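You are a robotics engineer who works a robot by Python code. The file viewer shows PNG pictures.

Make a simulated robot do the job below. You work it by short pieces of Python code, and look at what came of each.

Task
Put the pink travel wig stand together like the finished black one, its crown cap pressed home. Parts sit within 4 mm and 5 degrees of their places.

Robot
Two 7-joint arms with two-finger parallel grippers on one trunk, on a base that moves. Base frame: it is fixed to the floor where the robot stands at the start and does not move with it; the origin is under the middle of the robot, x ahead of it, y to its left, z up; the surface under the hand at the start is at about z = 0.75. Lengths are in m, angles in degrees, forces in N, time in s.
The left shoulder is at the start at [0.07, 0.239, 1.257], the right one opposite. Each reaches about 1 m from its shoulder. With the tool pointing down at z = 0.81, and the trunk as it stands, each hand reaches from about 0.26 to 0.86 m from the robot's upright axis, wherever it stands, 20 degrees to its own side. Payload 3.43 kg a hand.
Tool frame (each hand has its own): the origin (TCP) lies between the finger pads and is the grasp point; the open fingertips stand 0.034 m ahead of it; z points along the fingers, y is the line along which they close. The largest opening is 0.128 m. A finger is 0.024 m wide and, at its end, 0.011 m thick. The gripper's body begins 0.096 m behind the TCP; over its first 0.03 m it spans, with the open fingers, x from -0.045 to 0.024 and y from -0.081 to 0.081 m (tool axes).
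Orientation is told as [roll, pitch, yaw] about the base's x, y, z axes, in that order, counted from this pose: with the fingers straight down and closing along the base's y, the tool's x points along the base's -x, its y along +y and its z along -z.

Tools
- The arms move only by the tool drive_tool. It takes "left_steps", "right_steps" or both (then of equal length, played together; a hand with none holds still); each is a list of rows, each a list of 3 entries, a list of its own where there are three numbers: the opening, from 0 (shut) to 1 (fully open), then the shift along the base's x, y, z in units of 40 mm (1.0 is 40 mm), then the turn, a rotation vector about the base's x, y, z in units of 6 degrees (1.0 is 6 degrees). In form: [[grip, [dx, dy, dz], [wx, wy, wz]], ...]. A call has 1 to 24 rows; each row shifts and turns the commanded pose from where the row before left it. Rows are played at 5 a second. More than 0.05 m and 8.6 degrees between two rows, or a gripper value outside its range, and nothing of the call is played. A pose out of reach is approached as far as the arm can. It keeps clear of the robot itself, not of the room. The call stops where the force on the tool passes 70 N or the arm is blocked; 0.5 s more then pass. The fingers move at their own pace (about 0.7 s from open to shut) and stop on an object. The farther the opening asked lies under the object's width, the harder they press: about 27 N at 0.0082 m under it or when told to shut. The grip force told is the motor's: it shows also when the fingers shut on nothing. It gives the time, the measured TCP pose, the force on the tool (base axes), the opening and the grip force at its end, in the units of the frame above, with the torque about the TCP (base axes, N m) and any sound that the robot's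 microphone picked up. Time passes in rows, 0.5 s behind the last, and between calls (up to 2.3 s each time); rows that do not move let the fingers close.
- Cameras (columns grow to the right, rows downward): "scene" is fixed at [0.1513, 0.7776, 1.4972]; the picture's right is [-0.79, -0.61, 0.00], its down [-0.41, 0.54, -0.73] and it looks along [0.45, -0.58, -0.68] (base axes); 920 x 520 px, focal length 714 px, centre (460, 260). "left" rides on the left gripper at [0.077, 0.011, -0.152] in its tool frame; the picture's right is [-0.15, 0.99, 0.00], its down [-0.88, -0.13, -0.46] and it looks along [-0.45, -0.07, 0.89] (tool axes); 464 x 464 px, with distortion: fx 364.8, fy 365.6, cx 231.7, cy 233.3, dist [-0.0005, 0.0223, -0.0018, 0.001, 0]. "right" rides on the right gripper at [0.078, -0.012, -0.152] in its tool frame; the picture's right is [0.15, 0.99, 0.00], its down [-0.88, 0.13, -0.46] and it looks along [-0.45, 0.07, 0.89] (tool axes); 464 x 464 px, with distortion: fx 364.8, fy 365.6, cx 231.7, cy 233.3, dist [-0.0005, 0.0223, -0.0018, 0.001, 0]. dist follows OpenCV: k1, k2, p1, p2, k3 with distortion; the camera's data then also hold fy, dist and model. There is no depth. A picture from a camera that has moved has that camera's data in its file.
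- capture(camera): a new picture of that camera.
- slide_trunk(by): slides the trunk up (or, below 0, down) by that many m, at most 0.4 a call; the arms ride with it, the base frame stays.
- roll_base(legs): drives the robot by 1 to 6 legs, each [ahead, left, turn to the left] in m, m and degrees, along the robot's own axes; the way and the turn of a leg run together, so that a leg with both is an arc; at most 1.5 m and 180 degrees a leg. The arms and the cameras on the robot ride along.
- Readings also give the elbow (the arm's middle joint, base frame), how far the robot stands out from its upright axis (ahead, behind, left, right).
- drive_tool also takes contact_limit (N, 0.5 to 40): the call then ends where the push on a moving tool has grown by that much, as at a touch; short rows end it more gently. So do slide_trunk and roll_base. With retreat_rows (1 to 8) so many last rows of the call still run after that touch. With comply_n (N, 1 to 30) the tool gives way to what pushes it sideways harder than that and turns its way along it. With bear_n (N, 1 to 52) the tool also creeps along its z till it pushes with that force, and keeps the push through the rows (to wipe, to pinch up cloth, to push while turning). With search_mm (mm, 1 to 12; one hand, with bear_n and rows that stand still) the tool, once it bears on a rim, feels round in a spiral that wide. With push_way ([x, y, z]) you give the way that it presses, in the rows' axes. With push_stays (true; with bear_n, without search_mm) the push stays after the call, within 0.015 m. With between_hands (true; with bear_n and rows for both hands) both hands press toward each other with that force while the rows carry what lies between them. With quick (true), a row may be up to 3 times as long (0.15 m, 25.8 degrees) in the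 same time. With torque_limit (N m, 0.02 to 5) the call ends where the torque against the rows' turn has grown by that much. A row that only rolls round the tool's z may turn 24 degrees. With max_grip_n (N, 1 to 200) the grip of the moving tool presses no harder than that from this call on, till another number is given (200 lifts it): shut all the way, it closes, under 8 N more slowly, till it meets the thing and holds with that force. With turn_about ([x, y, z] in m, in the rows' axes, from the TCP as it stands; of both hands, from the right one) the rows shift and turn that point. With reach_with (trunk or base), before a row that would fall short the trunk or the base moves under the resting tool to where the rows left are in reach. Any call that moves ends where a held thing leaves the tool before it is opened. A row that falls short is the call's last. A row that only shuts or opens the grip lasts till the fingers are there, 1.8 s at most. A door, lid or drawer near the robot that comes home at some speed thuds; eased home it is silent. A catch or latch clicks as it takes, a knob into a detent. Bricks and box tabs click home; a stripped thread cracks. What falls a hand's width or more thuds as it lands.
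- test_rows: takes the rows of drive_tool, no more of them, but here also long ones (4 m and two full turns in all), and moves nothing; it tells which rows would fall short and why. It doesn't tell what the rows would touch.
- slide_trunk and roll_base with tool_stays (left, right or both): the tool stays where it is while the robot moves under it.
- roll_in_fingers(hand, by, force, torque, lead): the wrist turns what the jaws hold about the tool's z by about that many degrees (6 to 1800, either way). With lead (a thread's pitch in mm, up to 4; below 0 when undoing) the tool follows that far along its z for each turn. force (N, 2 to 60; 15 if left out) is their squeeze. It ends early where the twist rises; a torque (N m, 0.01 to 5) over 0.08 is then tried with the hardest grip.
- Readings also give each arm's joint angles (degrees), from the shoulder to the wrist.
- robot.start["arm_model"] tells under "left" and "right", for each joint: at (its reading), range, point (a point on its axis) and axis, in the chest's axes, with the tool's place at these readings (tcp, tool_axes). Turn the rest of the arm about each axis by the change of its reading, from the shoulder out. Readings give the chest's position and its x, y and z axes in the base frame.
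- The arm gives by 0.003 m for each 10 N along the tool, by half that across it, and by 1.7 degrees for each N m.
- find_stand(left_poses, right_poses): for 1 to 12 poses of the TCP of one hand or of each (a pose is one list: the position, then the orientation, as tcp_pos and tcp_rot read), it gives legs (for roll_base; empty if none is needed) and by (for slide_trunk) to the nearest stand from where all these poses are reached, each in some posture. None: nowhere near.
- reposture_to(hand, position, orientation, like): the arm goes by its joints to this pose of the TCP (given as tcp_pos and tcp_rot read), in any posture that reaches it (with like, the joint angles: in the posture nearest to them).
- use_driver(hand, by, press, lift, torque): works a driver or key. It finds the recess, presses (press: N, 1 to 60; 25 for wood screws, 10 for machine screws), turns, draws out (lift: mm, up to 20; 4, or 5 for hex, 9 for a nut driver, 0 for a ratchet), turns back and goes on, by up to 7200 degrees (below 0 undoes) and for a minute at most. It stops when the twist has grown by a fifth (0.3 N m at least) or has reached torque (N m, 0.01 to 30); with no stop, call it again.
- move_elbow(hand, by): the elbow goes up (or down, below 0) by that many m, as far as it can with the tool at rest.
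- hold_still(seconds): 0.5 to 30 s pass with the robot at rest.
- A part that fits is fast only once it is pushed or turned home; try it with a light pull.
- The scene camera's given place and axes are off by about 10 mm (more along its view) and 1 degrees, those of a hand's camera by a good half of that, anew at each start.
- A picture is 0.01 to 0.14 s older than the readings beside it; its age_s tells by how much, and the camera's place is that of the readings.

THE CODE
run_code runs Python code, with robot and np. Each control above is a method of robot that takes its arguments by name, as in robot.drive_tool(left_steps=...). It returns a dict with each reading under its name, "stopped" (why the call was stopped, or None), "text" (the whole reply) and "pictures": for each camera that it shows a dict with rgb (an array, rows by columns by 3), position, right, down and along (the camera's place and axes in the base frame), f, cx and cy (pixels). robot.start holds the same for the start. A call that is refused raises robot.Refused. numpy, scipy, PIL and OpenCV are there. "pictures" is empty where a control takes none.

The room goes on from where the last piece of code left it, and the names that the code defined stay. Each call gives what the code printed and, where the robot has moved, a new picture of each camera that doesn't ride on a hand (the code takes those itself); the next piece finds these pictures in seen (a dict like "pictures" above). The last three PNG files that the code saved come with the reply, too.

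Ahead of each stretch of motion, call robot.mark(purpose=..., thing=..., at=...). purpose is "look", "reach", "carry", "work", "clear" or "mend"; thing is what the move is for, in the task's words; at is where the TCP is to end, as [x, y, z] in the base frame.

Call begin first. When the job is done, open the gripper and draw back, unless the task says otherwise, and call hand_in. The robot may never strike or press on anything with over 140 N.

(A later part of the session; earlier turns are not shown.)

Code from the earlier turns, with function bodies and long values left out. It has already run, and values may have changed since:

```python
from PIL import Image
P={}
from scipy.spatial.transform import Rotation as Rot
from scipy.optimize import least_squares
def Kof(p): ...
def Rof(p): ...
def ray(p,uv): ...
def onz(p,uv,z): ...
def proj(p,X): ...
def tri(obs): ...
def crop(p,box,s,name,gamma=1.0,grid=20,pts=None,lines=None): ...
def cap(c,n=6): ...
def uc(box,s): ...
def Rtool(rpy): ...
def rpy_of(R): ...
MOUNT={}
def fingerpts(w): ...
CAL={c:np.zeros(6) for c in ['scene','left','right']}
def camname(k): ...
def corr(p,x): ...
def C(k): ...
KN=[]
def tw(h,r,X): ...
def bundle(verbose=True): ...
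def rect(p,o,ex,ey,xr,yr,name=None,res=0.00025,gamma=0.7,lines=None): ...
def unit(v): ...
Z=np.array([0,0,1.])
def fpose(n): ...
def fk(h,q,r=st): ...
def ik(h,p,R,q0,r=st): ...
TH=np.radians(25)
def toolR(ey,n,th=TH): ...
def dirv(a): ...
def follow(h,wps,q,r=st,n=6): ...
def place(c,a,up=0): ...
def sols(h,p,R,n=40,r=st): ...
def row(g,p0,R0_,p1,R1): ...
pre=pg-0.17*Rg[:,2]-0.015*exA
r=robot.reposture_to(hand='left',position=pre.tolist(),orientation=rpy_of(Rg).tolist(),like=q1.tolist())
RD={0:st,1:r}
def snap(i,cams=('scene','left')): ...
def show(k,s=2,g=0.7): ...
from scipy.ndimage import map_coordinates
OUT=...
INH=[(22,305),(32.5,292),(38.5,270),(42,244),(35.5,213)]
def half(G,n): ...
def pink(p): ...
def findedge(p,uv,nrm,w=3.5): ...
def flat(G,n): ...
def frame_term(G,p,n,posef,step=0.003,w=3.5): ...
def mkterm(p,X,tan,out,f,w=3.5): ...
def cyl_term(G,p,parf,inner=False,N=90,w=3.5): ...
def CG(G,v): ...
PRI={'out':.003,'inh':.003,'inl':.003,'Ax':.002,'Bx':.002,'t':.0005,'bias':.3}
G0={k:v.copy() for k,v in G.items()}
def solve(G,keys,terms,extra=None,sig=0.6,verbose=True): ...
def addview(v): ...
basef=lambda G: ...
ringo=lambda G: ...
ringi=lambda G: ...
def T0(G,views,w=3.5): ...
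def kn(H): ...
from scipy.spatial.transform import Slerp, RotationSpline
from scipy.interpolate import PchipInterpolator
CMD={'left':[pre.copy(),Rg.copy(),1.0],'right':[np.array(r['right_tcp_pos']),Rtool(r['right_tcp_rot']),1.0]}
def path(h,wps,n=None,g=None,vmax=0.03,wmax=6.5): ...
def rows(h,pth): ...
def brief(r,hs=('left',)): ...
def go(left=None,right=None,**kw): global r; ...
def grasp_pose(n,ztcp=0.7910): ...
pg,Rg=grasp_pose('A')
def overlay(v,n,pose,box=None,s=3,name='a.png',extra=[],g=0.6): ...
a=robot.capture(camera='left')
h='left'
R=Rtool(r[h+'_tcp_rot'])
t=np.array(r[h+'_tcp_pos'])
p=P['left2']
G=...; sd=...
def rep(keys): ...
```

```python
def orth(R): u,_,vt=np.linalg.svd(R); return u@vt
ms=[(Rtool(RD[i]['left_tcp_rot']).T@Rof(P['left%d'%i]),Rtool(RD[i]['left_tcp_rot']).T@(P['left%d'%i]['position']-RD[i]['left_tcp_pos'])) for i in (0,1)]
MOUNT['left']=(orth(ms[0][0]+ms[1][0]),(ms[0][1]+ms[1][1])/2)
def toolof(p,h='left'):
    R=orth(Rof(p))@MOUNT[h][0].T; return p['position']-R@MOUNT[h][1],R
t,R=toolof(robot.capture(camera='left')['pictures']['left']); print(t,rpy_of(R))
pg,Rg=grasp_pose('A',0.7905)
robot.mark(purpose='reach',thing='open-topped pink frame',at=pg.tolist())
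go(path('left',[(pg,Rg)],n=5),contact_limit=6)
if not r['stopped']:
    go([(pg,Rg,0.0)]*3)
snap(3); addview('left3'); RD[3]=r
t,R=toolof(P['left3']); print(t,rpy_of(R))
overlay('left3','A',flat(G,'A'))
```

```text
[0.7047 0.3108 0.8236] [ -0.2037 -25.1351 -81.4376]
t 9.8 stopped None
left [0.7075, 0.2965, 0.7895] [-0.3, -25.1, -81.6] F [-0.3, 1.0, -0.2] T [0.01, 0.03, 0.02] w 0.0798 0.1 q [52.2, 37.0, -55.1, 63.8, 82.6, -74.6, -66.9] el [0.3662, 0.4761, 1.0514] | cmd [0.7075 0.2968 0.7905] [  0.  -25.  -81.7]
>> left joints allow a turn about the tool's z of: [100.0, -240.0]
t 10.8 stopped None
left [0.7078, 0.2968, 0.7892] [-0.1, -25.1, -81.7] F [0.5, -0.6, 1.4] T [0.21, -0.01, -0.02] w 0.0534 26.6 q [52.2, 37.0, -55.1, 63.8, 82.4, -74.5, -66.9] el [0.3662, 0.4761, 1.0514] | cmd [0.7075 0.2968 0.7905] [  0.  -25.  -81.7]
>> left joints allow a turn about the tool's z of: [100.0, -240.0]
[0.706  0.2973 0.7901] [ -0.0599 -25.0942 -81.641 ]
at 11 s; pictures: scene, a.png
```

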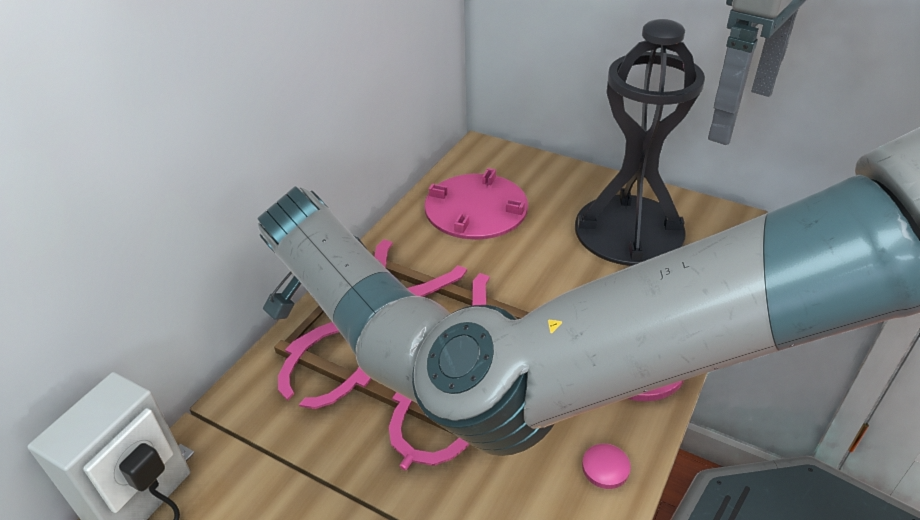

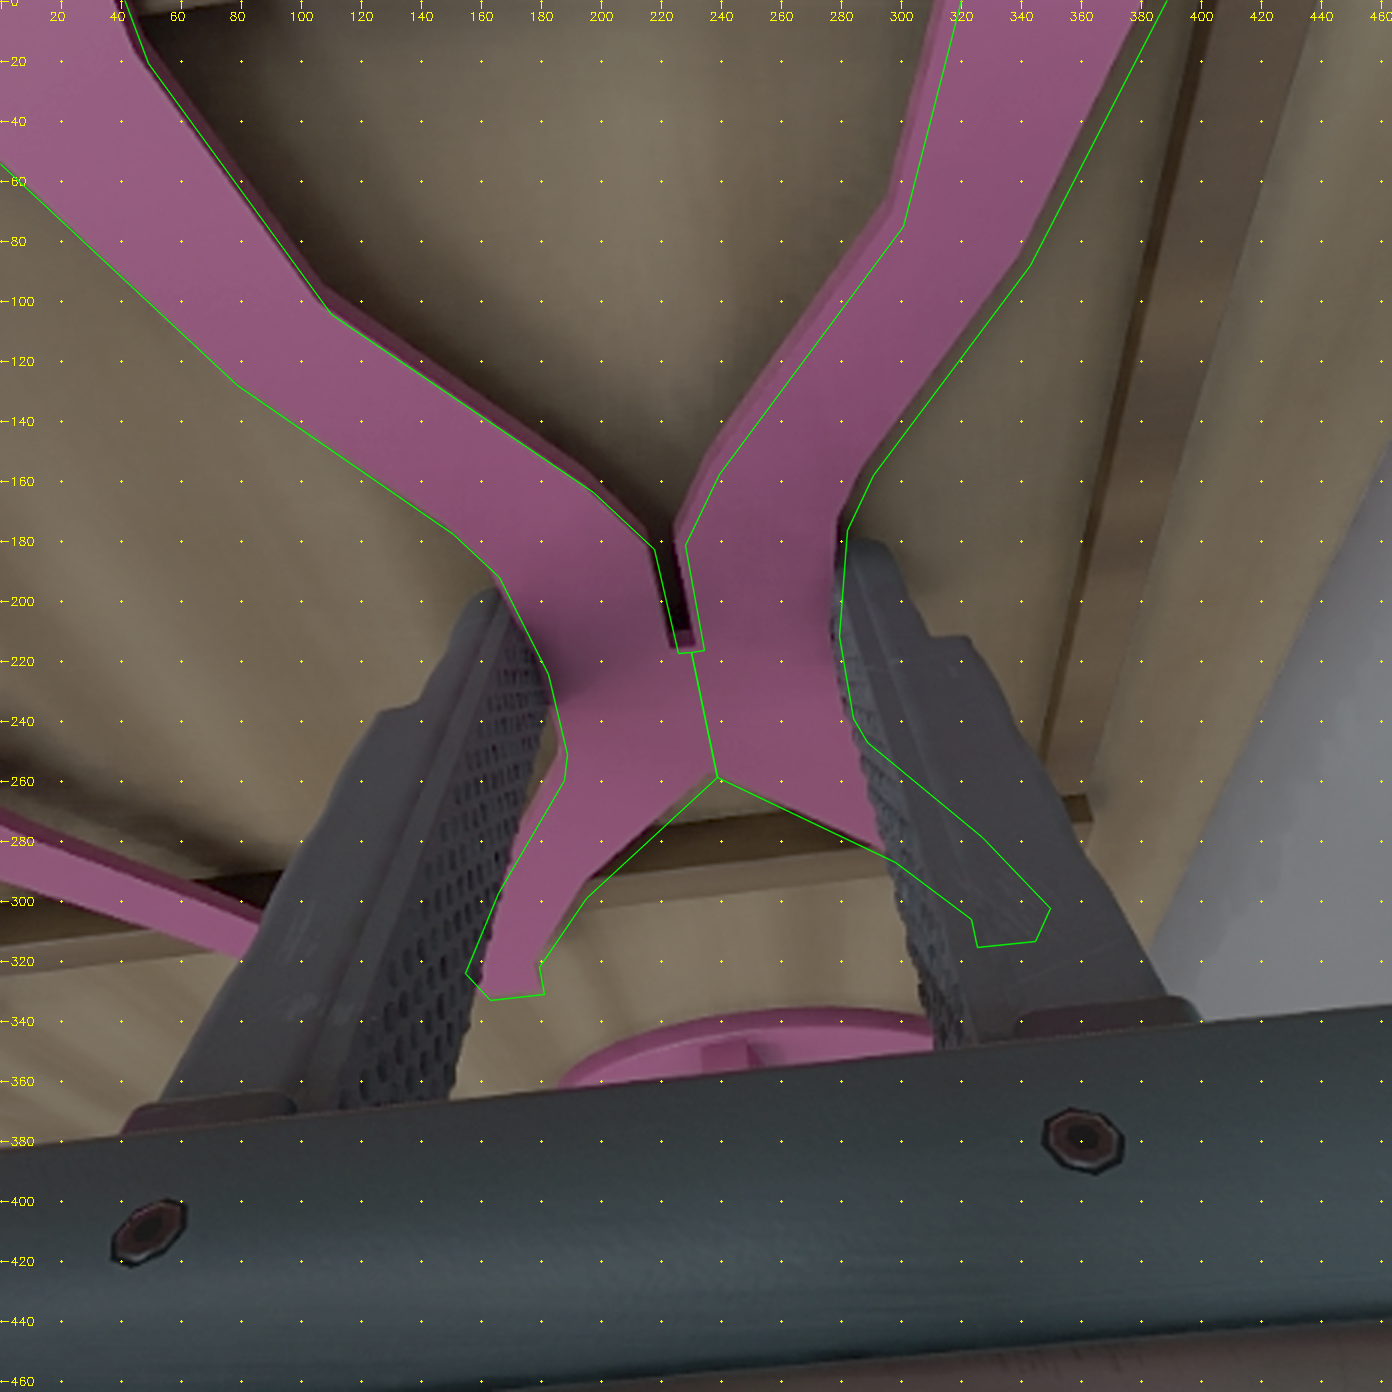

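```python
def retool(v,rd,h='left',wt=0.5):
    # blend the picture's pose with the reading's pose
    p=P[v]; t,R=toolof(p,h); t=t*(1-wt)+wt*np.array(rd[h+'_tcp_pos']); R=orth(R*(1-wt)+wt*Rtool(rd[h+'_tcp_rot']))
    p['position']=t+R@MOUNT[h][1]; p['right'],p['down'],p['along']=(R@MOUNT[h][0]).T
for i in (0,1,3): retool('left%d'%i,RD[i])
# frame in hand: waist point and rotation in tool axes
RH0=toolR(np.array([0,1.,0]),Z).T
G['hA']=np.array([0,0,0,0,0,0.026])
def inhand(hv,t,R):
    Rf=R@RH0@Rot.from_rotvec(hv[:3]).as_matrix(); return t+R@hv[3:]-0.14*Rf[:,1],Rf
def fit_hand(n,vl,vs=(),w0=8):
    global G,sd
    t,R=toolof(P[vl]); f=lambda G:inhand(G['h'+n],t,R)
    for it in range(3):
        G,sd=solve(G,['h'+n],[(v,frame_term(G,CG(G,v),n,f,w=(w0 if v==vl else 5) if it==0 else 3.5)) for v in (vl,)+tuple(vs)],verbose=it==2)
    print('in hand deg',np.degrees(G['h'+n][:3]),'mm',G['h'+n][3:]*1000,'sd',np.degrees(sd['h'+n][:3]))
    return f(G)
print(fit_hand('A','left3'))
wall_o=np.array([0.8574,0.0746,0]); wall_n=-dirv(8.3)
def clear(n,pth,q):
    V=half(G,n); V=np.r_[V,V*[-1,1]]; V=np.c_[V,0*V[:,0]]
    for p,R,g in pth:
        o,Rf=inhand(G['h'+n],p,R); X=o+V@Rf.T; q,e=ik('left',p,R,q,r); pts=fk('left',q,r)[2]
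        camp=p+R@[0.09,0.012,-0.16]
        fa=np.linspace(pts[3],pts[5],15); arm=np.r_[fa,np.linspace(pts[5],p,10)]
        print(p,'wall %.3f cam %.3f wrist %.3f zmin %.3f fore %.3f black %.3f/%.3f'%(((X-wall_o)@wall_n).min(),(camp-wall_o)@wall_n,(pts[5]-wall_o)@wall_n,X[:,2].min(),np.linalg.norm(X[:,None]-fa,axis=2).min(),np.linalg.norm(X[:,:2]-[.507,-.12],axis=1).min(),np.linalg.norm(arm[:,:2]-[.507,-.12],axis=1).min()),q.round(0),round(e,1),pts[3].round(2))
def Rturn(s,Rg,daz):
    ex=np.array([Rg[0,1],Rg[1,1],0]); ex=unit(ex)*np.sign(ex[0])
    return Rot.from_rotvec(Z*np.radians(daz)*s).as_matrix()@Rot.from_rotvec(-ex*np.radians(40)*s).as_matrix()@Rg@Rot.from_rotvec([0,0,-np.pi*s]).as_matrix()
Rend=Rturn(1,Rg,7.7); print(rpy_of(Rend))
bc=np.r_[G['base'],0.758]
pend=bc+[0,0,.14+.045]+0.06*dirv(106)-0.026*Rend[:,2]
wps=[(pg+[0,0,.035],Rg),(np.array([.665,.29,.91]),Rturn(.15,Rg,7.7)),(np.array([.635,.21,.97]),Rturn(.5,Rg,7.7)),(np.array([.665,.13,.975]),Rturn(.8,Rg,7.7)),(pend,Rend)]
pth=path('left',wps,vmax=0.02,wmax=7.5); print(len(pth))
clear('A',pth[::2],np.array(r['left_joint angles']))
print(max(np.linalg.norm(x[2])*6 for x in rows('left',pth)))
print(robot.test_rows(left_steps=rows('left',pth[1::2]+pth[-1:]))['text'])
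```

```text
[('left3', 193, 0.53)]
in hand deg [ 0.0434 -0.0273 -0.1637] mm [ 1.0302  0.0778 27.3117] sd [0.0424 0.154  0.0444]
(array([0.7283, 0.1479, 0.7646]), array([[ 0.9899, -0.1415,  0.0006],
       [ 0.1415,  0.9899,  0.001 ],
       [-0.0008, -0.0009,  1.    ]]))
[ -0.      65.     105.9884]
30
[0.7075 0.2968 0.7973] wall 0.039 cam 0.104 wrist 0.116 zmin 0.772 fore 0.243 black 0.296/0.462 [ 53.  37. -55.  63.  83. -75. -67.] 0.0 [0.37 0.47 1.05]
[0.7073 0.2967 0.8302] wall 0.038 cam 0.105 wrist 0.117 zmin 0.805 fore 0.241 black 0.296/0.462 [ 54.  38. -55.  67.  83. -77. -64.] 0.0 [0.37 0.48 1.07]
[0.6909 0.2949 0.8704] wall 0.038 cam 0.136 wrist 0.133 zmin 0.837 fore 0.236 black 0.291/0.454 [ 54.  42. -53.  75.  85. -79. -51.] 0.0 [0.35 0.51 1.08]
[0.6684 0.2911 0.9041] wall 0.035 cam 0.183 wrist 0.158 zmin 0.861 fore 0.226 black 0.293/0.442 [ 53.  46. -50.  83.  88. -79. -32.] 0.0 [0.33 0.53 1.08]
[0.6574 0.2837 0.9248] wall 0.028 cam 0.218 wrist 0.172 zmin 0.874 fore 0.219 black 0.310/0.431 [ 52.  48. -49.  87.  91. -78. -15.] 0.0 [0.32 0.54 1.09]
[0.6481 0.2678 0.9427] wall 0.030 cam 0.249 wrist 0.185 zmin 0.883 fore 0.219 black 0.323/0.413 [ 51.  49. -47.  90.  93. -76.   2.] 0.0 [0.32 0.55 1.09]
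[0.6407 0.2469 0.9571] wall 0.042 cam 0.274 wrist 0.198 zmin 0.878 fore 0.225 black 0.334/0.391 [ 50.  49. -47.  94.  94. -74.  19.] 0.0 [0.31 0.55 1.08]
[0.636  0.2245 0.9667] wall 0.059 cam 0.292 wrist 0.207 zmin 0.867 fore 0.233 black 0.301/0.368 [ 49.  49. -46.  96.  95. -71.  35.] 0.0 [0.31 0.55 1.08]
[0.6353 0.2041 0.9707] wall 0.063 cam 0.300 wrist 0.213 zmin 0.849 fore 0.241 black 0.270/0.349 [ 48.  48. -46.  97.  95. -69.  50.] 0.0 [0.31 0.54 1.07]
[0.6396 0.1841 0.9727] wall 0.050 cam 0.298 wrist 0.214 zmin 0.832 fore 0.243 black 0.249/0.332 [ 48.  46. -46.  98.  96. -66.  65.] 0.0 [0.32 0.53 1.06]
[0.648  0.1633 0.9741] wall 0.042 cam 0.286 wrist 0.212 zmin 0.817 fore 0.243 black 0.227/0.316 [ 47.  44. -46.  97.  96. -63.  79.] 0.0 [0.32 0.52 1.06]
[0.6591 0.1412 0.9749] wall 0.041 cam 0.267 wrist 0.207 zmin 0.807 fore 0.243 black 0.211/0.302 [ 47.  42. -46.  95.  96. -60.  93.] 0.0 [0.33 0.51 1.05]
[0.673  0.1176 0.9737] wall 0.046 cam 0.240 wrist 0.198 zmin 0.803 fore 0.243 black 0.200/0.290 [ 47.  39. -46.  93.  97. -58. 106.] 0.0 [0.34 0.49 1.04]
[0.6962 0.0918 0.9658] wall 0.050 cam 0.202 wrist 0.181 zmin 0.801 fore 0.243 black 0.199/0.284 [ 48.  35. -46.  87.  98. -55. 116.] 0.0 [0.36 0.46 1.03]
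[0.7202 0.0691 0.956 ] wall 0.052 cam 0.166 wrist 0.164 zmin 0.802 fore 0.243 black 0.210/0.285 [ 48.  31. -47.  81.  99. -53. 124.] 0.0 [0.37 0.44 1.02]
8.06724112399562
every row is in reach
at 11 s; pictures: scene
```

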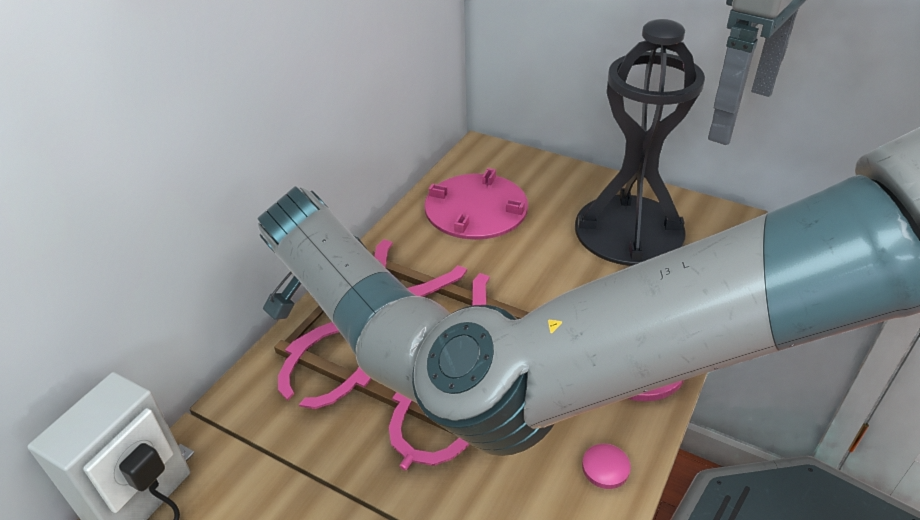

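```python
wps=[(pg+[0,0,.035],Rg),(np.array([.65,.285,.91]),Rturn(.15,Rg,7.7)),(np.array([.628,.21,.97]),Rturn(.5,Rg,7.7)),(np.array([.658,.13,.975]),Rturn(.8,Rg,7.7)),(pend,Rend)]
pth=path('left',wps,vmax=0.025,wmax=7.5); print(len(pth),max(np.linalg.norm(x[2])*6 for x in rows('left',pth)))
robot.mark(purpose='carry',thing='open-topped pink frame',at=place(G['base'],106)[0].tolist())
k=len(pth)-24
go(pth[:k])
if not r['stopped'] and r['left_grip_width']>0.05: go(pth[k:])
def look(i,cams=('scene','left')):
    snap(i,cams); RD[i]=r
    for h in cams:
        if h!='scene':
            t,R=toolof(P[h+str(i)],h); print('pic pose',t,rpy_of(R)); addview(h+str(i)); retool(h+str(i),r,h)
look(4)
pose=inhand(G['hA'],*toolof(P['left4']))
overlay('left4','A',pose); overlay('scene4','A',pose,(360,0,560,270),5,'b.png',g=0.9)
```

```text
29 9.025056463788783
t 12.5 stopped None
left [0.6709, 0.291, 0.8849] [-7.9, -27.0, -65.2] F [-1.0, -0.3, -1.0] T [-0.01, 0.02, 0.0] w 0.0534 26.7 q [52.4, 44.8, -50.7, 81.9, 86.0, -80.0, -41.4] el [0.3362, 0.5247, 1.0752] | cmd [0.6706 0.2911 0.8854] [ -7.5 -27.2 -65.4]
>> left joints allow a turn about the tool's z of: [130.0, -210.0]
Traceback (most recent call last):
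  File "code17", line 7, in <module>
    if not r['stopped'] and r['left_grip_width']>0.05: go(pth[k:])
                                                       ~~^^^^^^^^^
  File "code13", line 27, in go
    r=robot.drive_tool(**{h+'_steps':rows(h,p) for h,p in ps.items()},**kw)
Refused: row 1 steps farther than a row can; nothing moved
at 12 s; pictures: scene
```

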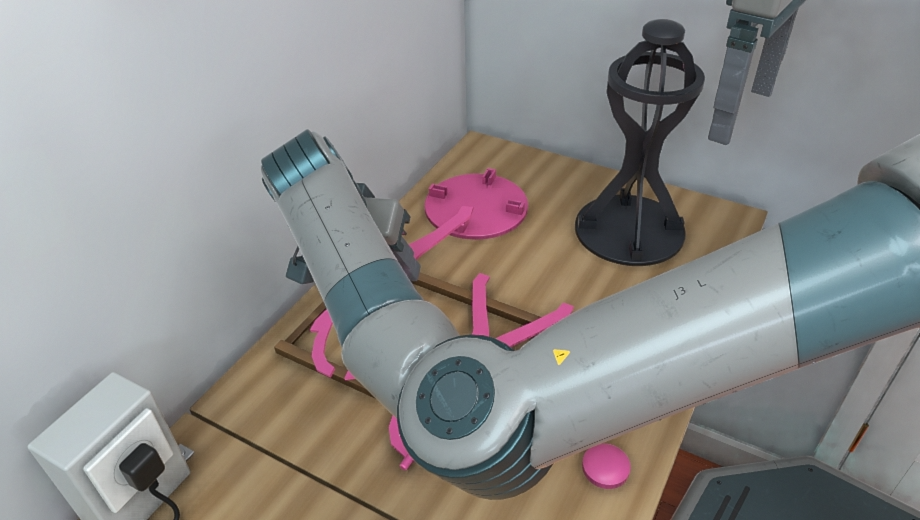

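```python
def look(i,cams=('scene','left')):
    snap(i,cams); RD[i]=r
    for h in cams:
        if h!='scene':
            t,R=toolof(P[h+str(i)],h); print('pic pose',t,rpy_of(R)); addview(h+str(i)); retool(h+str(i),r,h)
pth=path('left',wps[1:],n=24,vmax=0.025,wmax=7.5); m=max(np.linalg.norm(x[2])*6 for x in rows('left',pth)); print(m)
assert m<8.55
go(pth)
look(4)
pose=inhand(G['hA'],*toolof(P['left4']))
overlay('left4','A',pose); overlay('scene4','A',pose,(360,0,560,270),5,'b.png',g=0.9)
```

```text
7.975518994796518
t 17.7 stopped None
left [0.7252, 0.0634, 0.9547] [-0.4, 65.0, 105.7] F [0.2, 0.4, -0.2] T [0.02, 0.01, -0.04] w 0.0534 27.0 q [47.1, 29.4, -44.8, 81.4, 97.5, -53.7, 126.8] el [0.367, 0.4294, 1.0106] | cmd [0.7253 0.0644 0.954 ] [ -0.  65. 106.]
>> left joints allow a turn about the tool's z of: [300.0, -80.0]
pic pose [0.726  0.0643 0.9535] [ -0.3887  64.992  105.6048]
at 18 s; pictures: scene, a.png, b.png
```

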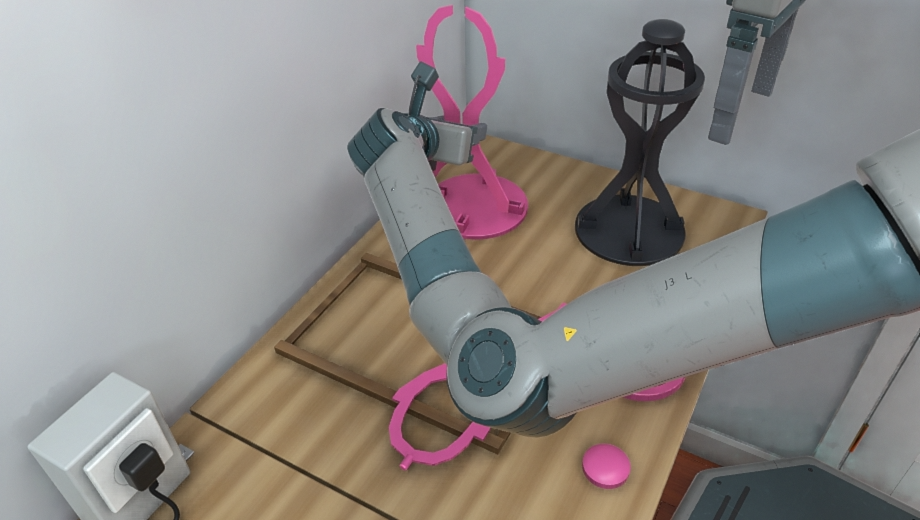

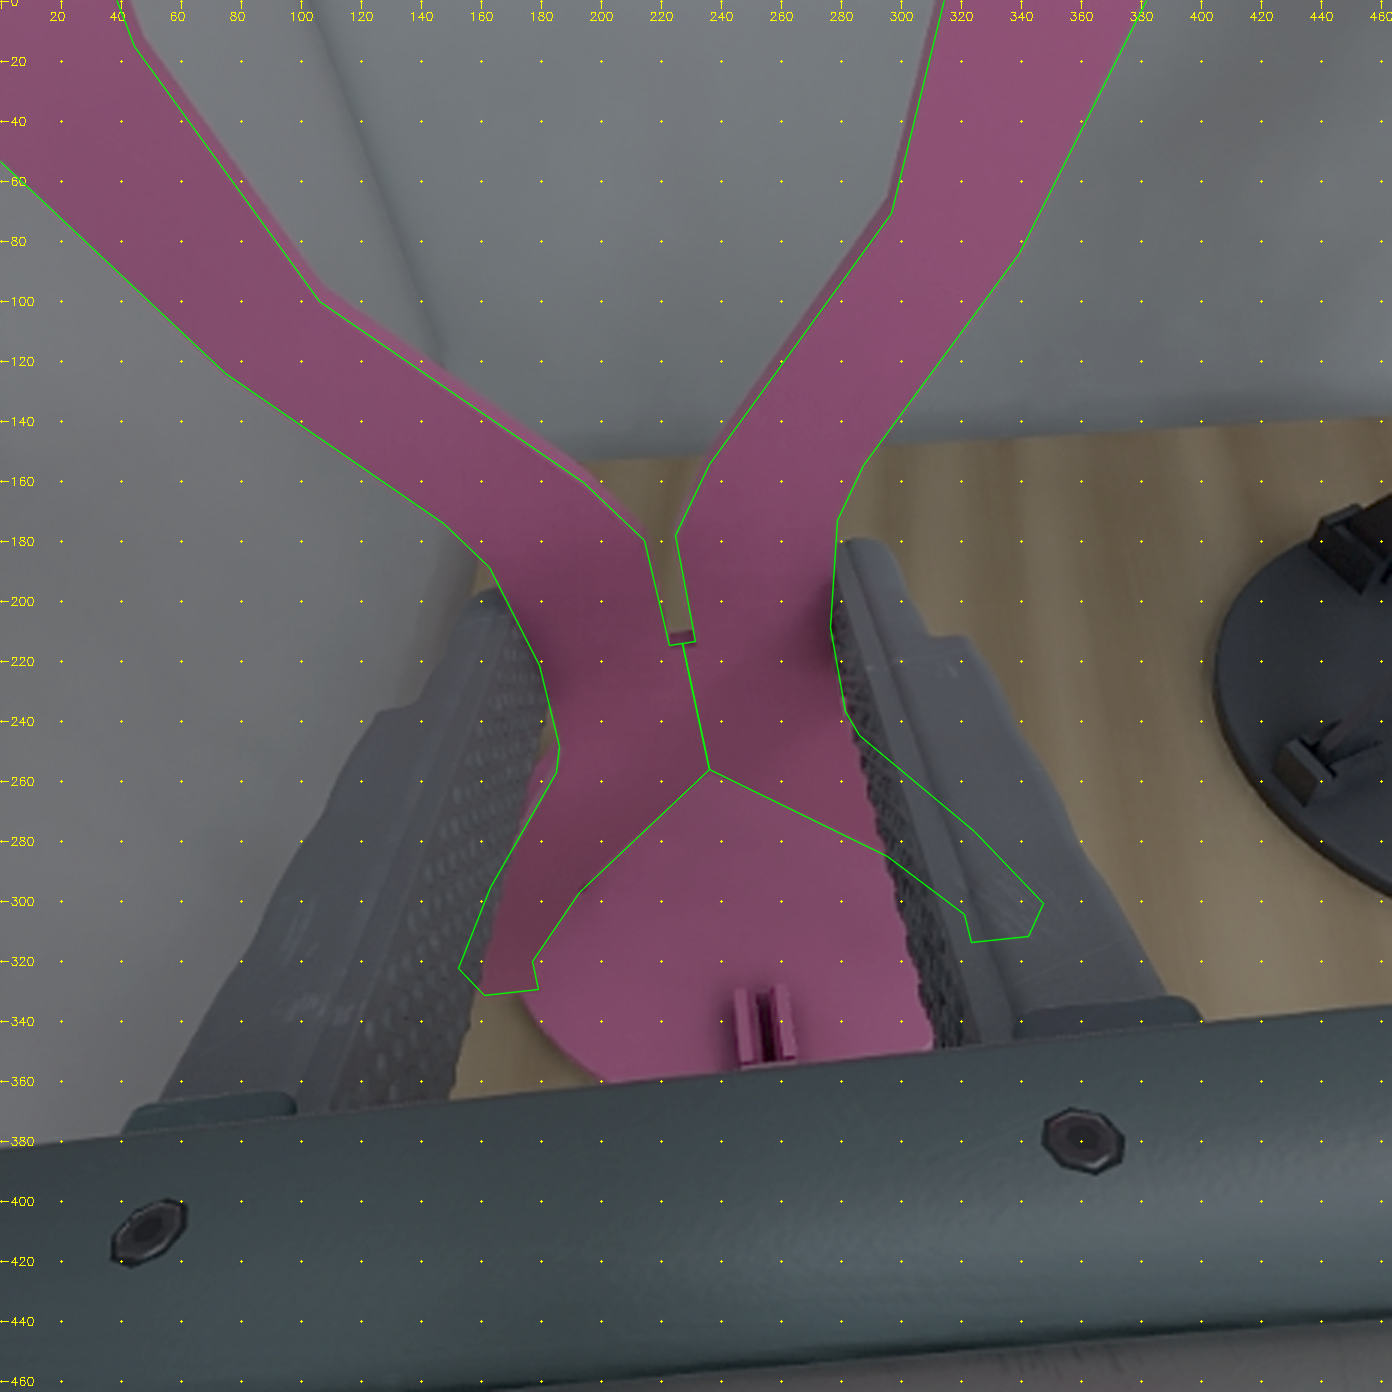

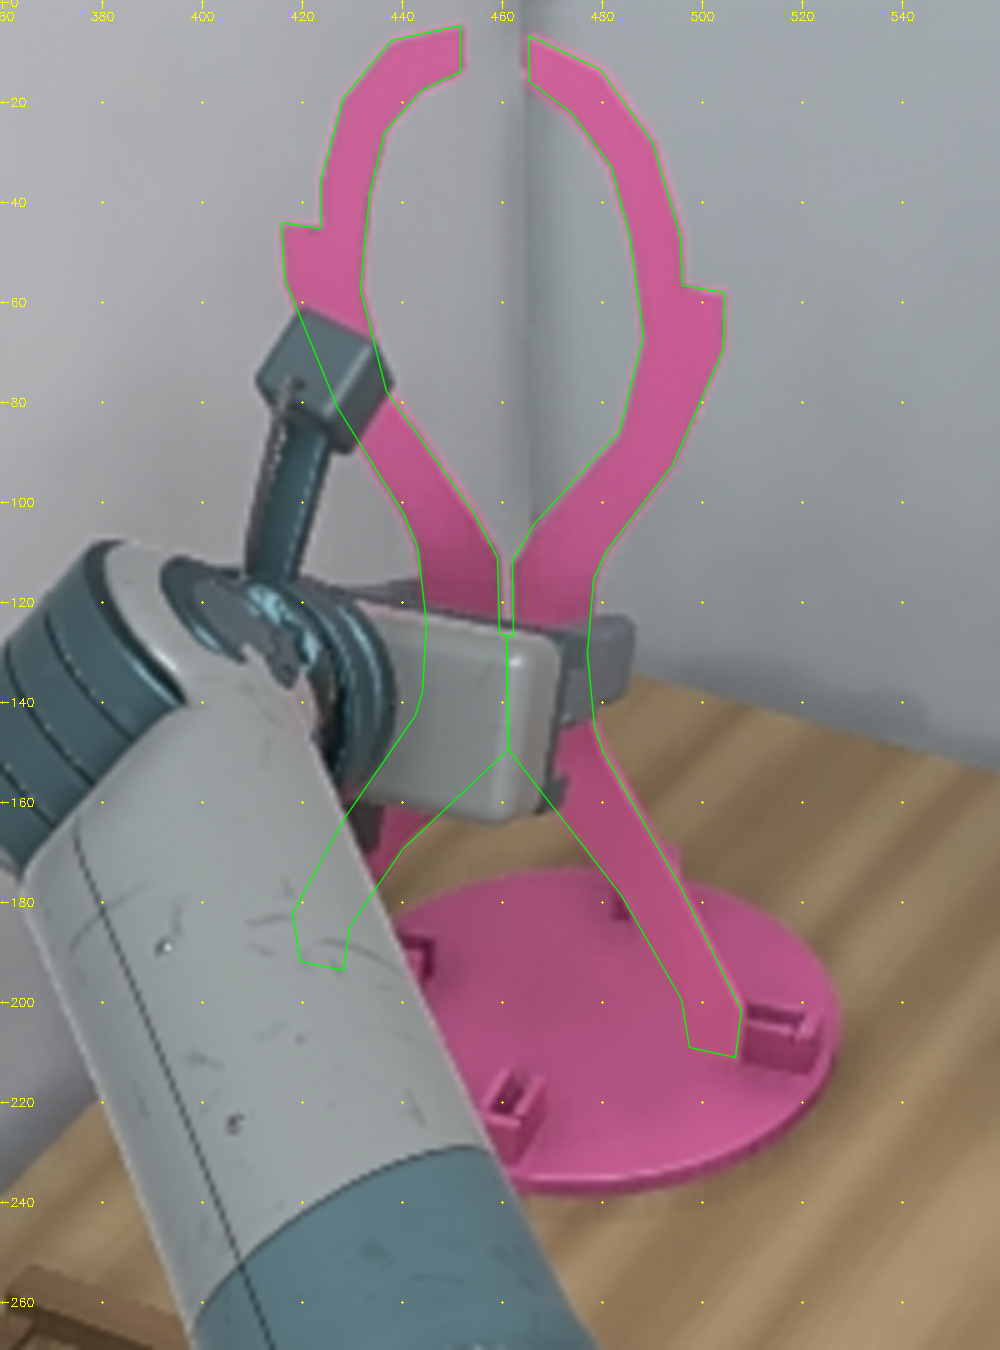

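```python
Sa=uc((420,160),12); La=uc((200,240),12)
# (view, socket k, radial end 0 inner/1 outer, side, top, uv)
SO=[('scene1',2,0,-1,0,Sa(1032,620)),('scene1',2,1,-1,0,Sa(1222,660)),('scene1',0,1,1,0,Sa(106,425)),('scene1',0,0,1,0,Sa(298,465)),
('scene1',1,1,-1,0,Sa(412,852)),('scene1',1,1,1,0,Sa(523,873)),('scene1',3,0,1,0,Sa(750,287)),('scene1',3,0,-1,0,Sa(850,301)),
('scene1',1,1,-1,1,Sa(412,757)),('scene1',1,1,1,1,Sa(526,777)),('scene1',0,0,1,1,Sa(294,375)),('scene1',2,0,-1,1,Sa(1033,530)),
('left1',0,0,1,0,La(1166,427)),('left1',2,0,-1,0,La(345,580)),('left1',1,1,1,0,La(548,208)),('left1',1,1,-1,0,La(685,192)),('left1',3,0,-1,0,La(792,720)),('left1',3,0,1,0,La(895,708)),
('left1',1,1,1,1,La(565,327)),('left1',1,1,-1,1,La(700,307))]
G['sock']=np.array([.056,.082,.0075,.016]); G['bang']=np.array([np.radians(16)])
def sockpt(G,k,rr,w,z):
    a=G['bang'][0]+k*np.pi/2; u=np.array([np.cos(a),np.sin(a),0]); return np.r_[G['base'],G['zt'][0]+G['based'][1]+z]+u*rr+np.cross(Z,u)*w
def so(H):
    s=H['sock']; cs={v:CG(H,v) for v in {k[0] for k in SO}}
    return [(proj(cs[v],sockpt(H,k,s[e],sd_*s[2],tp*s[3]))-uv)/.4 for v,k,e,sd_,tp,uv in SO]
def keep(term,f):
    fn,e,nr=term; k=np.where(f(e))[0]; return (lambda G:fn(G)[k]),e[k],nr[k]
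t4,R4=toolof(P['left4']); f4=lambda G:inhand(G['hA'],t4,R4)
for it in range(2):
    T=T0(G,['scene0','scene1','left0','left1','left2','right0'])
    T+=[('left4',frame_term(G,CG(G,'left4'),'A',f4)),('scene4',frame_term(G,CG(G,'scene4'),'A',f4)),('left4',keep(cyl_term(G,CG(G,'left4'),basef,N=200),lambda e:(e[:,1]>335)&(e[:,0]<198)))]
    T[-3]=('left4',keep(T[-3][1],lambda e:(e[:,1]<235)|(e[:,1]>328)))
    G,sd=solve(G,[k for k in G if k!='dleft3'],T,lambda H:kn(H)+so(H),verbose=it==1)
rep(G); print(np.degrees(G['bang']),np.degrees(sd['bang']),np.round(so(G),1).tolist())
def socklines(G,gap=0.0035):
    s=G['sock']; Ls=[]
    for k in range(4):
        for z in (0,s[3]): Ls.append([sockpt(G,k,s[a],b*s[2],z) for a,b in((0,1),(1,1),(1,-1),(0,-1))])
        Ls.append([sockpt(G,k,a,0,s[3]) for a in (s[0],.078)])
    return Ls
def ov2(v,Ls,box,s,name,g=0.7): crop(P[v],box,s,name,g,grid=10,lines=[proj(CG(G,v),e) for e in Ls])
ov2('left4',socklines(G),(225,315,285,365),18,'a.png'); ov2('scene1',socklines(G),(420,160,535,245),12,'b.png',.9); ov2('right0',socklines(G),(185,290,275,350),12,'c.png',1)
```

```text
[('scene0', 388, 0.31), ('scene0', 413, 0.26), ('scene0', 90, 0.17), ('scene0', 90, 0.25), ('scene1', 82, 0.18), ('left0', 351, 0.26), ('left0', 394, 0.22), ('left0', 15, 0.13), ('left0', 4, 0.1), ('left1', 300, 0.23), ('left1', 253, 0.4), ('left1', 25, 0.37), ('left1', 17, 0.29), ('left1', 82, 0.21), ('left2', 271, 0.39), ('left2', 39, 0.39), ('left2', 57, 0.53), ('right0', 80, 0.31), ('right0', 105, 0.42), ('right0', 90, 0.28), ('right0', 90, 0.38), ('right0', 28, 0.22), ('left4', 121, 0.39), ('scene4', 251, 0.32), ('left4', 11, 0.48)]
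inl [37.3 53.8 57.4 18.5 60.4  0.3] [0.6 1.1 0.4 0.9 0.3 0.6]
t [3.5] [0.1]
zf [768.4] [0.5]
zt [752.] [0.5]
A [729.  147.1 144.8] [0.4 0.6 1. ]
B [555.9 121.9 144.8] [0.3 0.6 1. ]
base [748.1 -15.8] [0.5 0.6]
based [88.   7.3] [0.2 0.3]
ring [364.5 137.3] [0.3 0.4]
ringd [64.7 54.1 12.4] [0.1 0.1 0.3]
scene [ 20.7 -12.9  19.8  -3.6  -8.5  -1.7] [0.7 1.  0.8 0.9 0.7 0.8]
left [-9.8  2.  -2.8  0.9 -2.7  2.2] [0.9 1.1 1.1 0.4 0.3 0.6]
right [-6.5 -9.1  7.2  2.1  0.7 -0.7] [1.9 2.  1.8 0.7 0.7 0.8]
bias [516.4 606.4 591.7] [41.4 49.7 55.4]
dleft0 [ 0.6 -1.4 -1.4  0.1 -0.3  0.1] [1.  1.1 0.9 0.4 0.4 0.3]
dleft1 [-1.   0.3 -0.3 -0.3 -0.4 -0.7] [0.9 1.  0.9 0.4 0.3 0.3]
dright0 [-0.2 -0.2  0.2  0.   0.  -0. ] [1.5 1.5 1.5 0.5 0.5 0.5]
dleft2 [-1.1  0.4  2.   0.5  0.5  0.2] [0.9 1.  1.  0.3 0.3 0.3]
dleft3 [0. 0. 0. 0. 0. 0.] 
hA [ 4.2  4.8 -3.5 -0.1 -0.6 29.4] [2.3 3.8 1.5 0.6 0.4 0.8]
dleft4 [ 1.2  0.7 -0.4 -0.3  0.2  0.5] [1.3 1.4 1.4 0.4 0.4 0.4]
sock [56.3 84.   7.8 16.9] [0.3 0.3 0.2 0.4]
bang [289.9] [2.5]
[16.6126] [0.1447] [[-0.4, 1.1], [-0.8, 0.9], [1.7, 1.8], [-1.6, 1.1], [0.4, 0.5], [-0.6, 1.0], [0.6, 0.4], [0.4, 1.6], [-0.4, 0.2], [-1.8, 0.9], [-1.7, 0.2], [-0.1, -0.1], [-0.7, -1.5], [-0.7, -0.9], [0.8, 1.1], [-1.6, -0.9], [-1.8, -0.7], [-1.4, -2.1], [-0.3, 1.1], [-1.8, 0.0]]
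at 18 s; pictures: a.png, b.png, c.png
```

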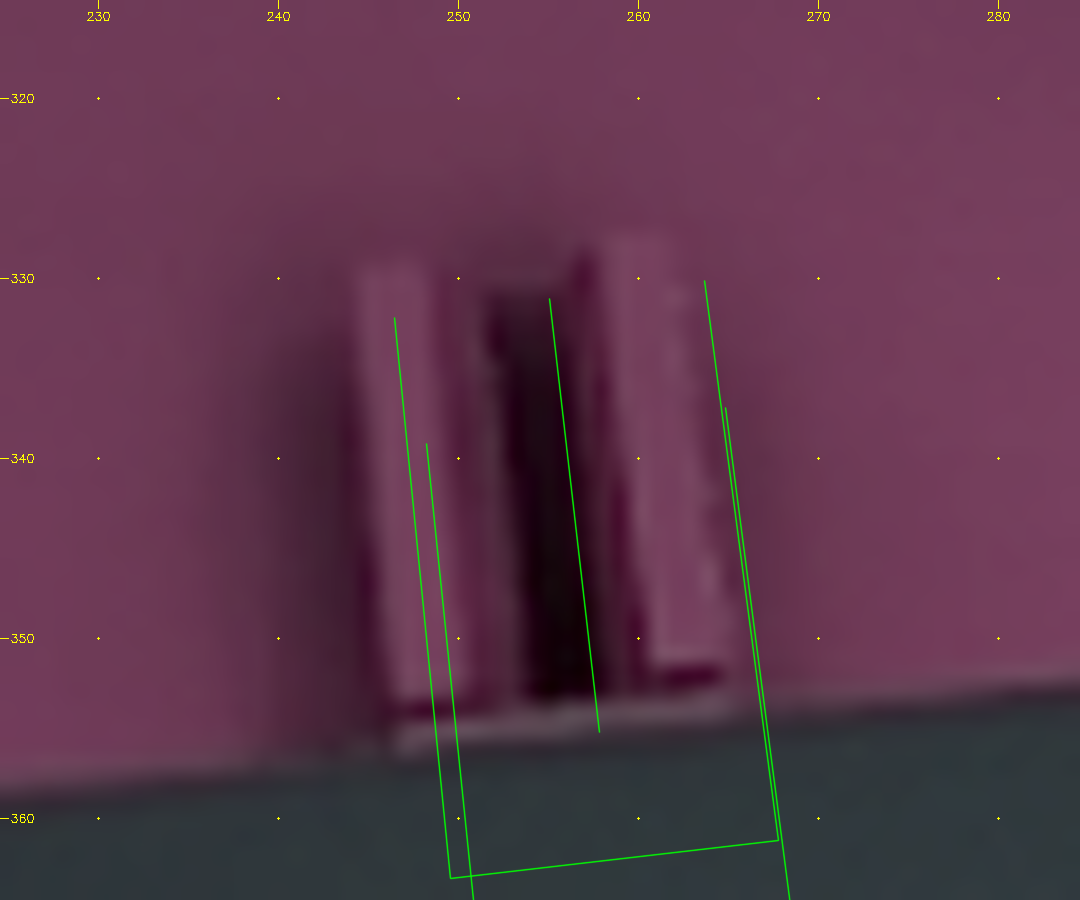

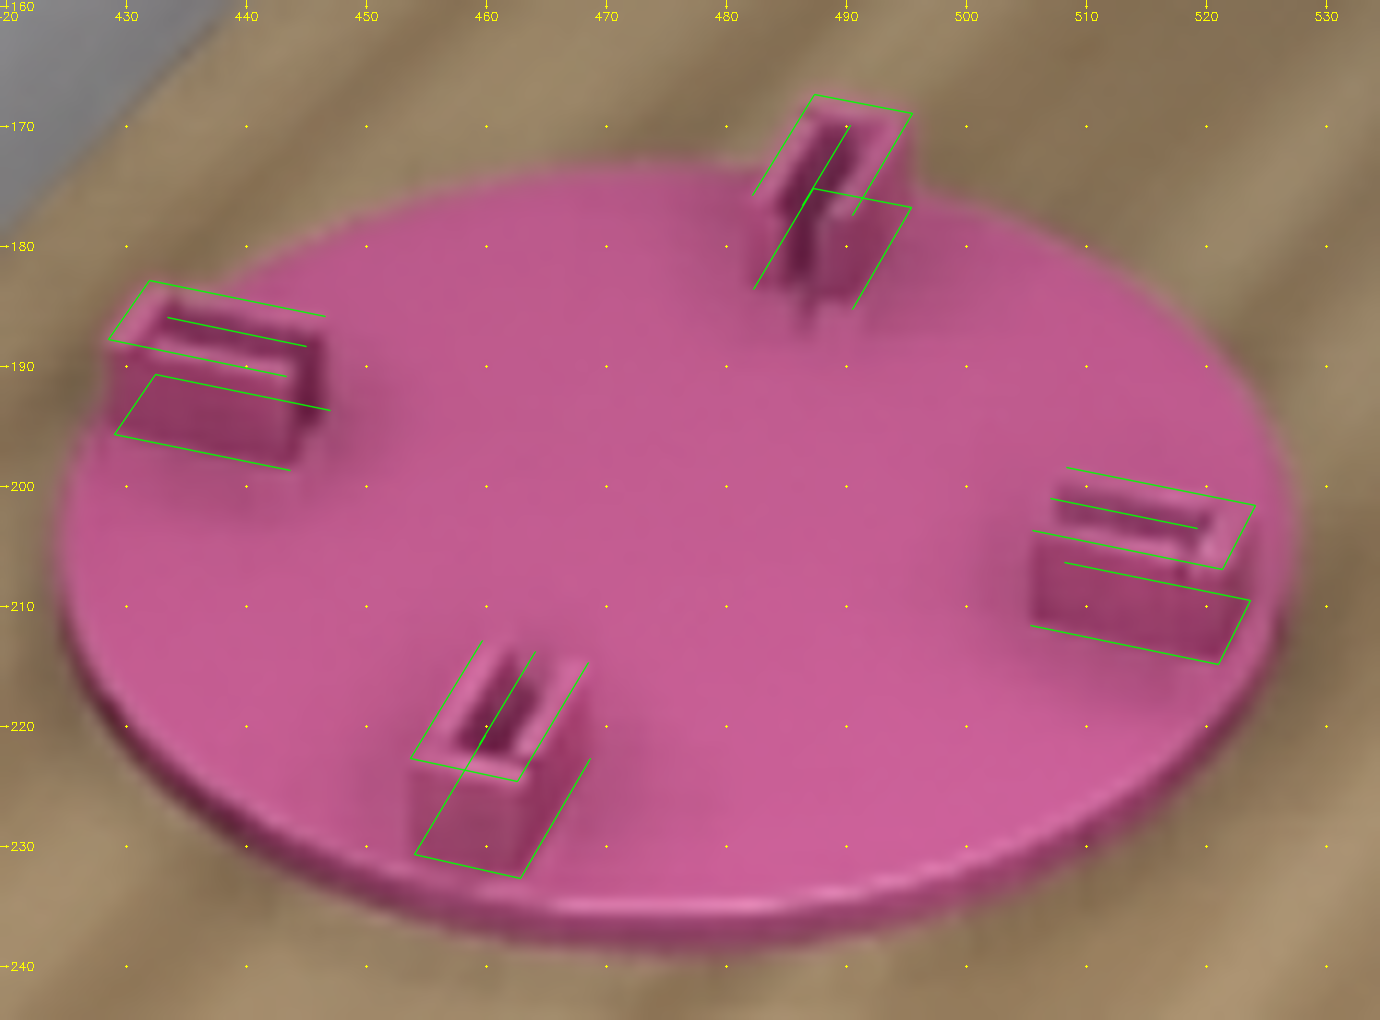

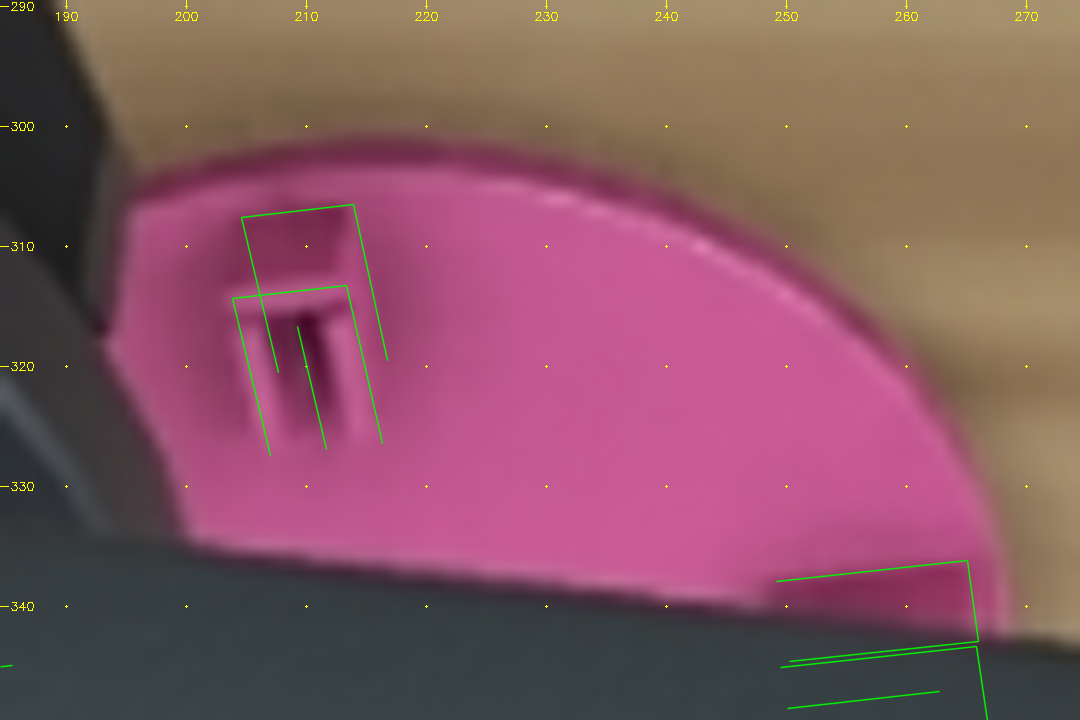

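```python
Lb=uc((225,315),18); Rb=uc((185,290),12)
SO+=[('left4',1,0,-1,1,Lb(354,262)),('left4',1,0,1,1,Lb(680,228)),('right0',2,1,1,1,Rb(226,290)),('right0',2,1,-1,1,Rb(346,280))]
for k in PRI:
    if k.startswith(('dleft','dright')): PRI[k]=np.array([.002]*3+[.001]*3)
def addview(v): G['d'+v]=np.zeros(6);G0['d'+v]=np.zeros(6);PRI['d'+v]=np.array([.002]*3+[.001]*3)
def held(n,v): return lambda G:inhand(G['h'+n],*toolof(corr(P[v],G['d'+v])))
def kn(H):
    cs={v:corr(P[v],H[camname(v)]) for v in {k[0] for k in KN}}
    return [(proj(cs[v],Y)-uv)/(s*(1.5 if v[0]=='s' else 1)) for v,Y,uv,s in KN]
f4=held('A','left4')
def T4(G):
    T=T0(G,['scene0','scene1','left0','left1','left2','right0'])
    return T+[('left4',keep(frame_term(G,CG(G,'left4'),'A',f4),lambda e:(e[:,1]<235)|(e[:,1]>328))),('scene4',frame_term(G,CG(G,'scene4'),'A',f4)),('left4',keep(cyl_term(G,CG(G,'left4'),basef,N=200,w=5),lambda e:(e[:,1]>335)&(e[:,0]<198))),
      ('left3',frame_term(G,CG(G,'left3'),'A',held('A','left3'))),('scene3',frame_term(G,CG(G,'scene3'),'A',held('A','left3'))),('left3',frame_term(G,CG(G,'left3'),'B',lambda G:flat(G,'B')))]
for it in range(2):
    G,sd=solve(G,list(G),T4(G),lambda H:kn(H)+so(H),verbose=it==1)
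rep(G); print(np.degrees(G['bang']),np.degrees(sd['bang']),np.round(so(G),1).tolist())
print(f4(G), held('A','left3')(G))
d=np.abs(pink(P['left3'])-pink(P['left4'])); Image.fromarray(np.clip(d*1500,0,255).astype(np.uint8)).resize((928,928)).save('a.png')
```

```text
[('scene0', 389, 0.3), ('scene0', 413, 0.25), ('scene0', 90, 0.17), ('scene0', 90, 0.25), ('scene1', 83, 0.22), ('left0', 353, 0.26), ('left0', 395, 0.22), ('left0', 15, 0.12), ('left0', 4, 0.1), ('left1', 302, 0.23), ('left1', 253, 0.4), ('left1', 25, 0.37), ('left1', 17, 0.29), ('left1', 82, 0.21), ('left2', 273, 0.4), ('left2', 39, 0.38), ('left2', 57, 0.56), ('right0', 81, 0.32), ('right0', 105, 0.45), ('right0', 90, 0.28), ('right0', 90, 0.36), ('right0', 28, 0.17), ('left4', 121, 0.29), ('scene4', 252, 0.37), ('left4', 11, 0.26), ('left3', 192, 0.59), ('scene3', 245, 0.42), ('left3', 35, 0.62)]
inl [37.4 53.7 57.4 18.7 60.7  0.1] [0.6 1.  0.3 0.9 0.3 0.7]
t [3.5] [0.1]
zf [767.6] [0.7]
zt [751.3] [0.7]
A [729.6 147.  146.4] [0.5 0.8 1.4]
B [556.3 121.5 146.3] [0.5 0.7 1.4]
base [749.  -16.7] [0.6 0.8]
based [88.1  7.3] [0.2 0.3]
ring [364.6 136.5] [0.5 0.6]
ringd [64.7 54.3 12.3] [0.1 0.1 0.3]
scene [ 21.5 -13.7  18.9  -2.8  -7.6  -1.7] [0.7 1.2 1.  1.1 0.8 1.3]
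left [-10.6   3.6  -3.6   0.6  -3.2   2.4] [1.1 1.3 1.3 0.4 0.3 0.7]
right [ -7.3 -11.    6.4   2.4   0.6  -0.8] [2.7 2.7 2.1 0.7 0.6 0.7]
bias [582.1 658.4 631.4] [37.5 46.  53.8]
dleft0 [ 0.8 -2.3 -1.9 -0.1 -0.4 -0. ] [1.3 1.3 1.1 0.7 0.6 0.6]
dleft1 [-0.6  0.4 -0.1 -0.3 -0.4 -0.8] [1.1 1.1 1.1 0.5 0.5 0.5]
dright0 [-0.1 -0.5 -0.8 -0.  -0.2 -0.1] [1.9 1.9 1.8 0.8 0.8 0.8]
dleft2 [-0.6  0.5  2.   0.7  0.5  0.4] [1.1 1.2 1.1 0.5 0.5 0.5]
dleft3 [-1.   0.6 -0.1  1.1  1.2 -0.6] [1.4 1.4 1.4 0.6 0.5 0.5]
hA [ 0.4 -3.1 -0.1  0.7 -0.3 28.2] [1.2 2.  1.5 0.6 0.2 0.7]
dleft4 [-0.5  2.   0.4  0.   1.   0.5] [1.6 1.7 1.7 0.6 0.6 0.6]
sock [56.  84.5  8.  17.1] [0.2 0.3 0.1 0.4]
bang [291.8] [2.5]
[16.7213] [0.1456] [[-0.9, 0.9], [-0.3, 1.0], [1.2, 1.7], [-1.1, 1.3], [0.1, 0.5], [-0.4, 1.2], [0.2, 0.6], [0.4, 1.9], [-0.6, 0.1], [-1.6, 0.9], [-1.2, 0.1], [-0.6, -0.4], [-1.4, -1.5], [-0.2, -1.1], [0.4, 1.0], [-1.5, -1.1], [-2.1, -0.9], [-1.3, -2.5], [-0.7, 1.3], [-1.6, 0.0], [0.4, 1.5], [-0.9, 0.8], [0.4, 1.1], [-0.4, 0.4]]
(array([0.7329, 0.0397, 0.8017]), array([[-0.9625, -0.0015, -0.2714],
       [-0.2714, -0.0009,  0.9625],
       [-0.0017,  1.    ,  0.0005]])) (array([0.7295, 0.1468, 0.7657]), array([[ 0.9895, -0.1446, -0.0023],
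       [ 0.1446,  0.9895,  0.002 ],
       [ 0.002 , -0.0023,  1.    ]]))
at 18 s; pictures: a.png
```

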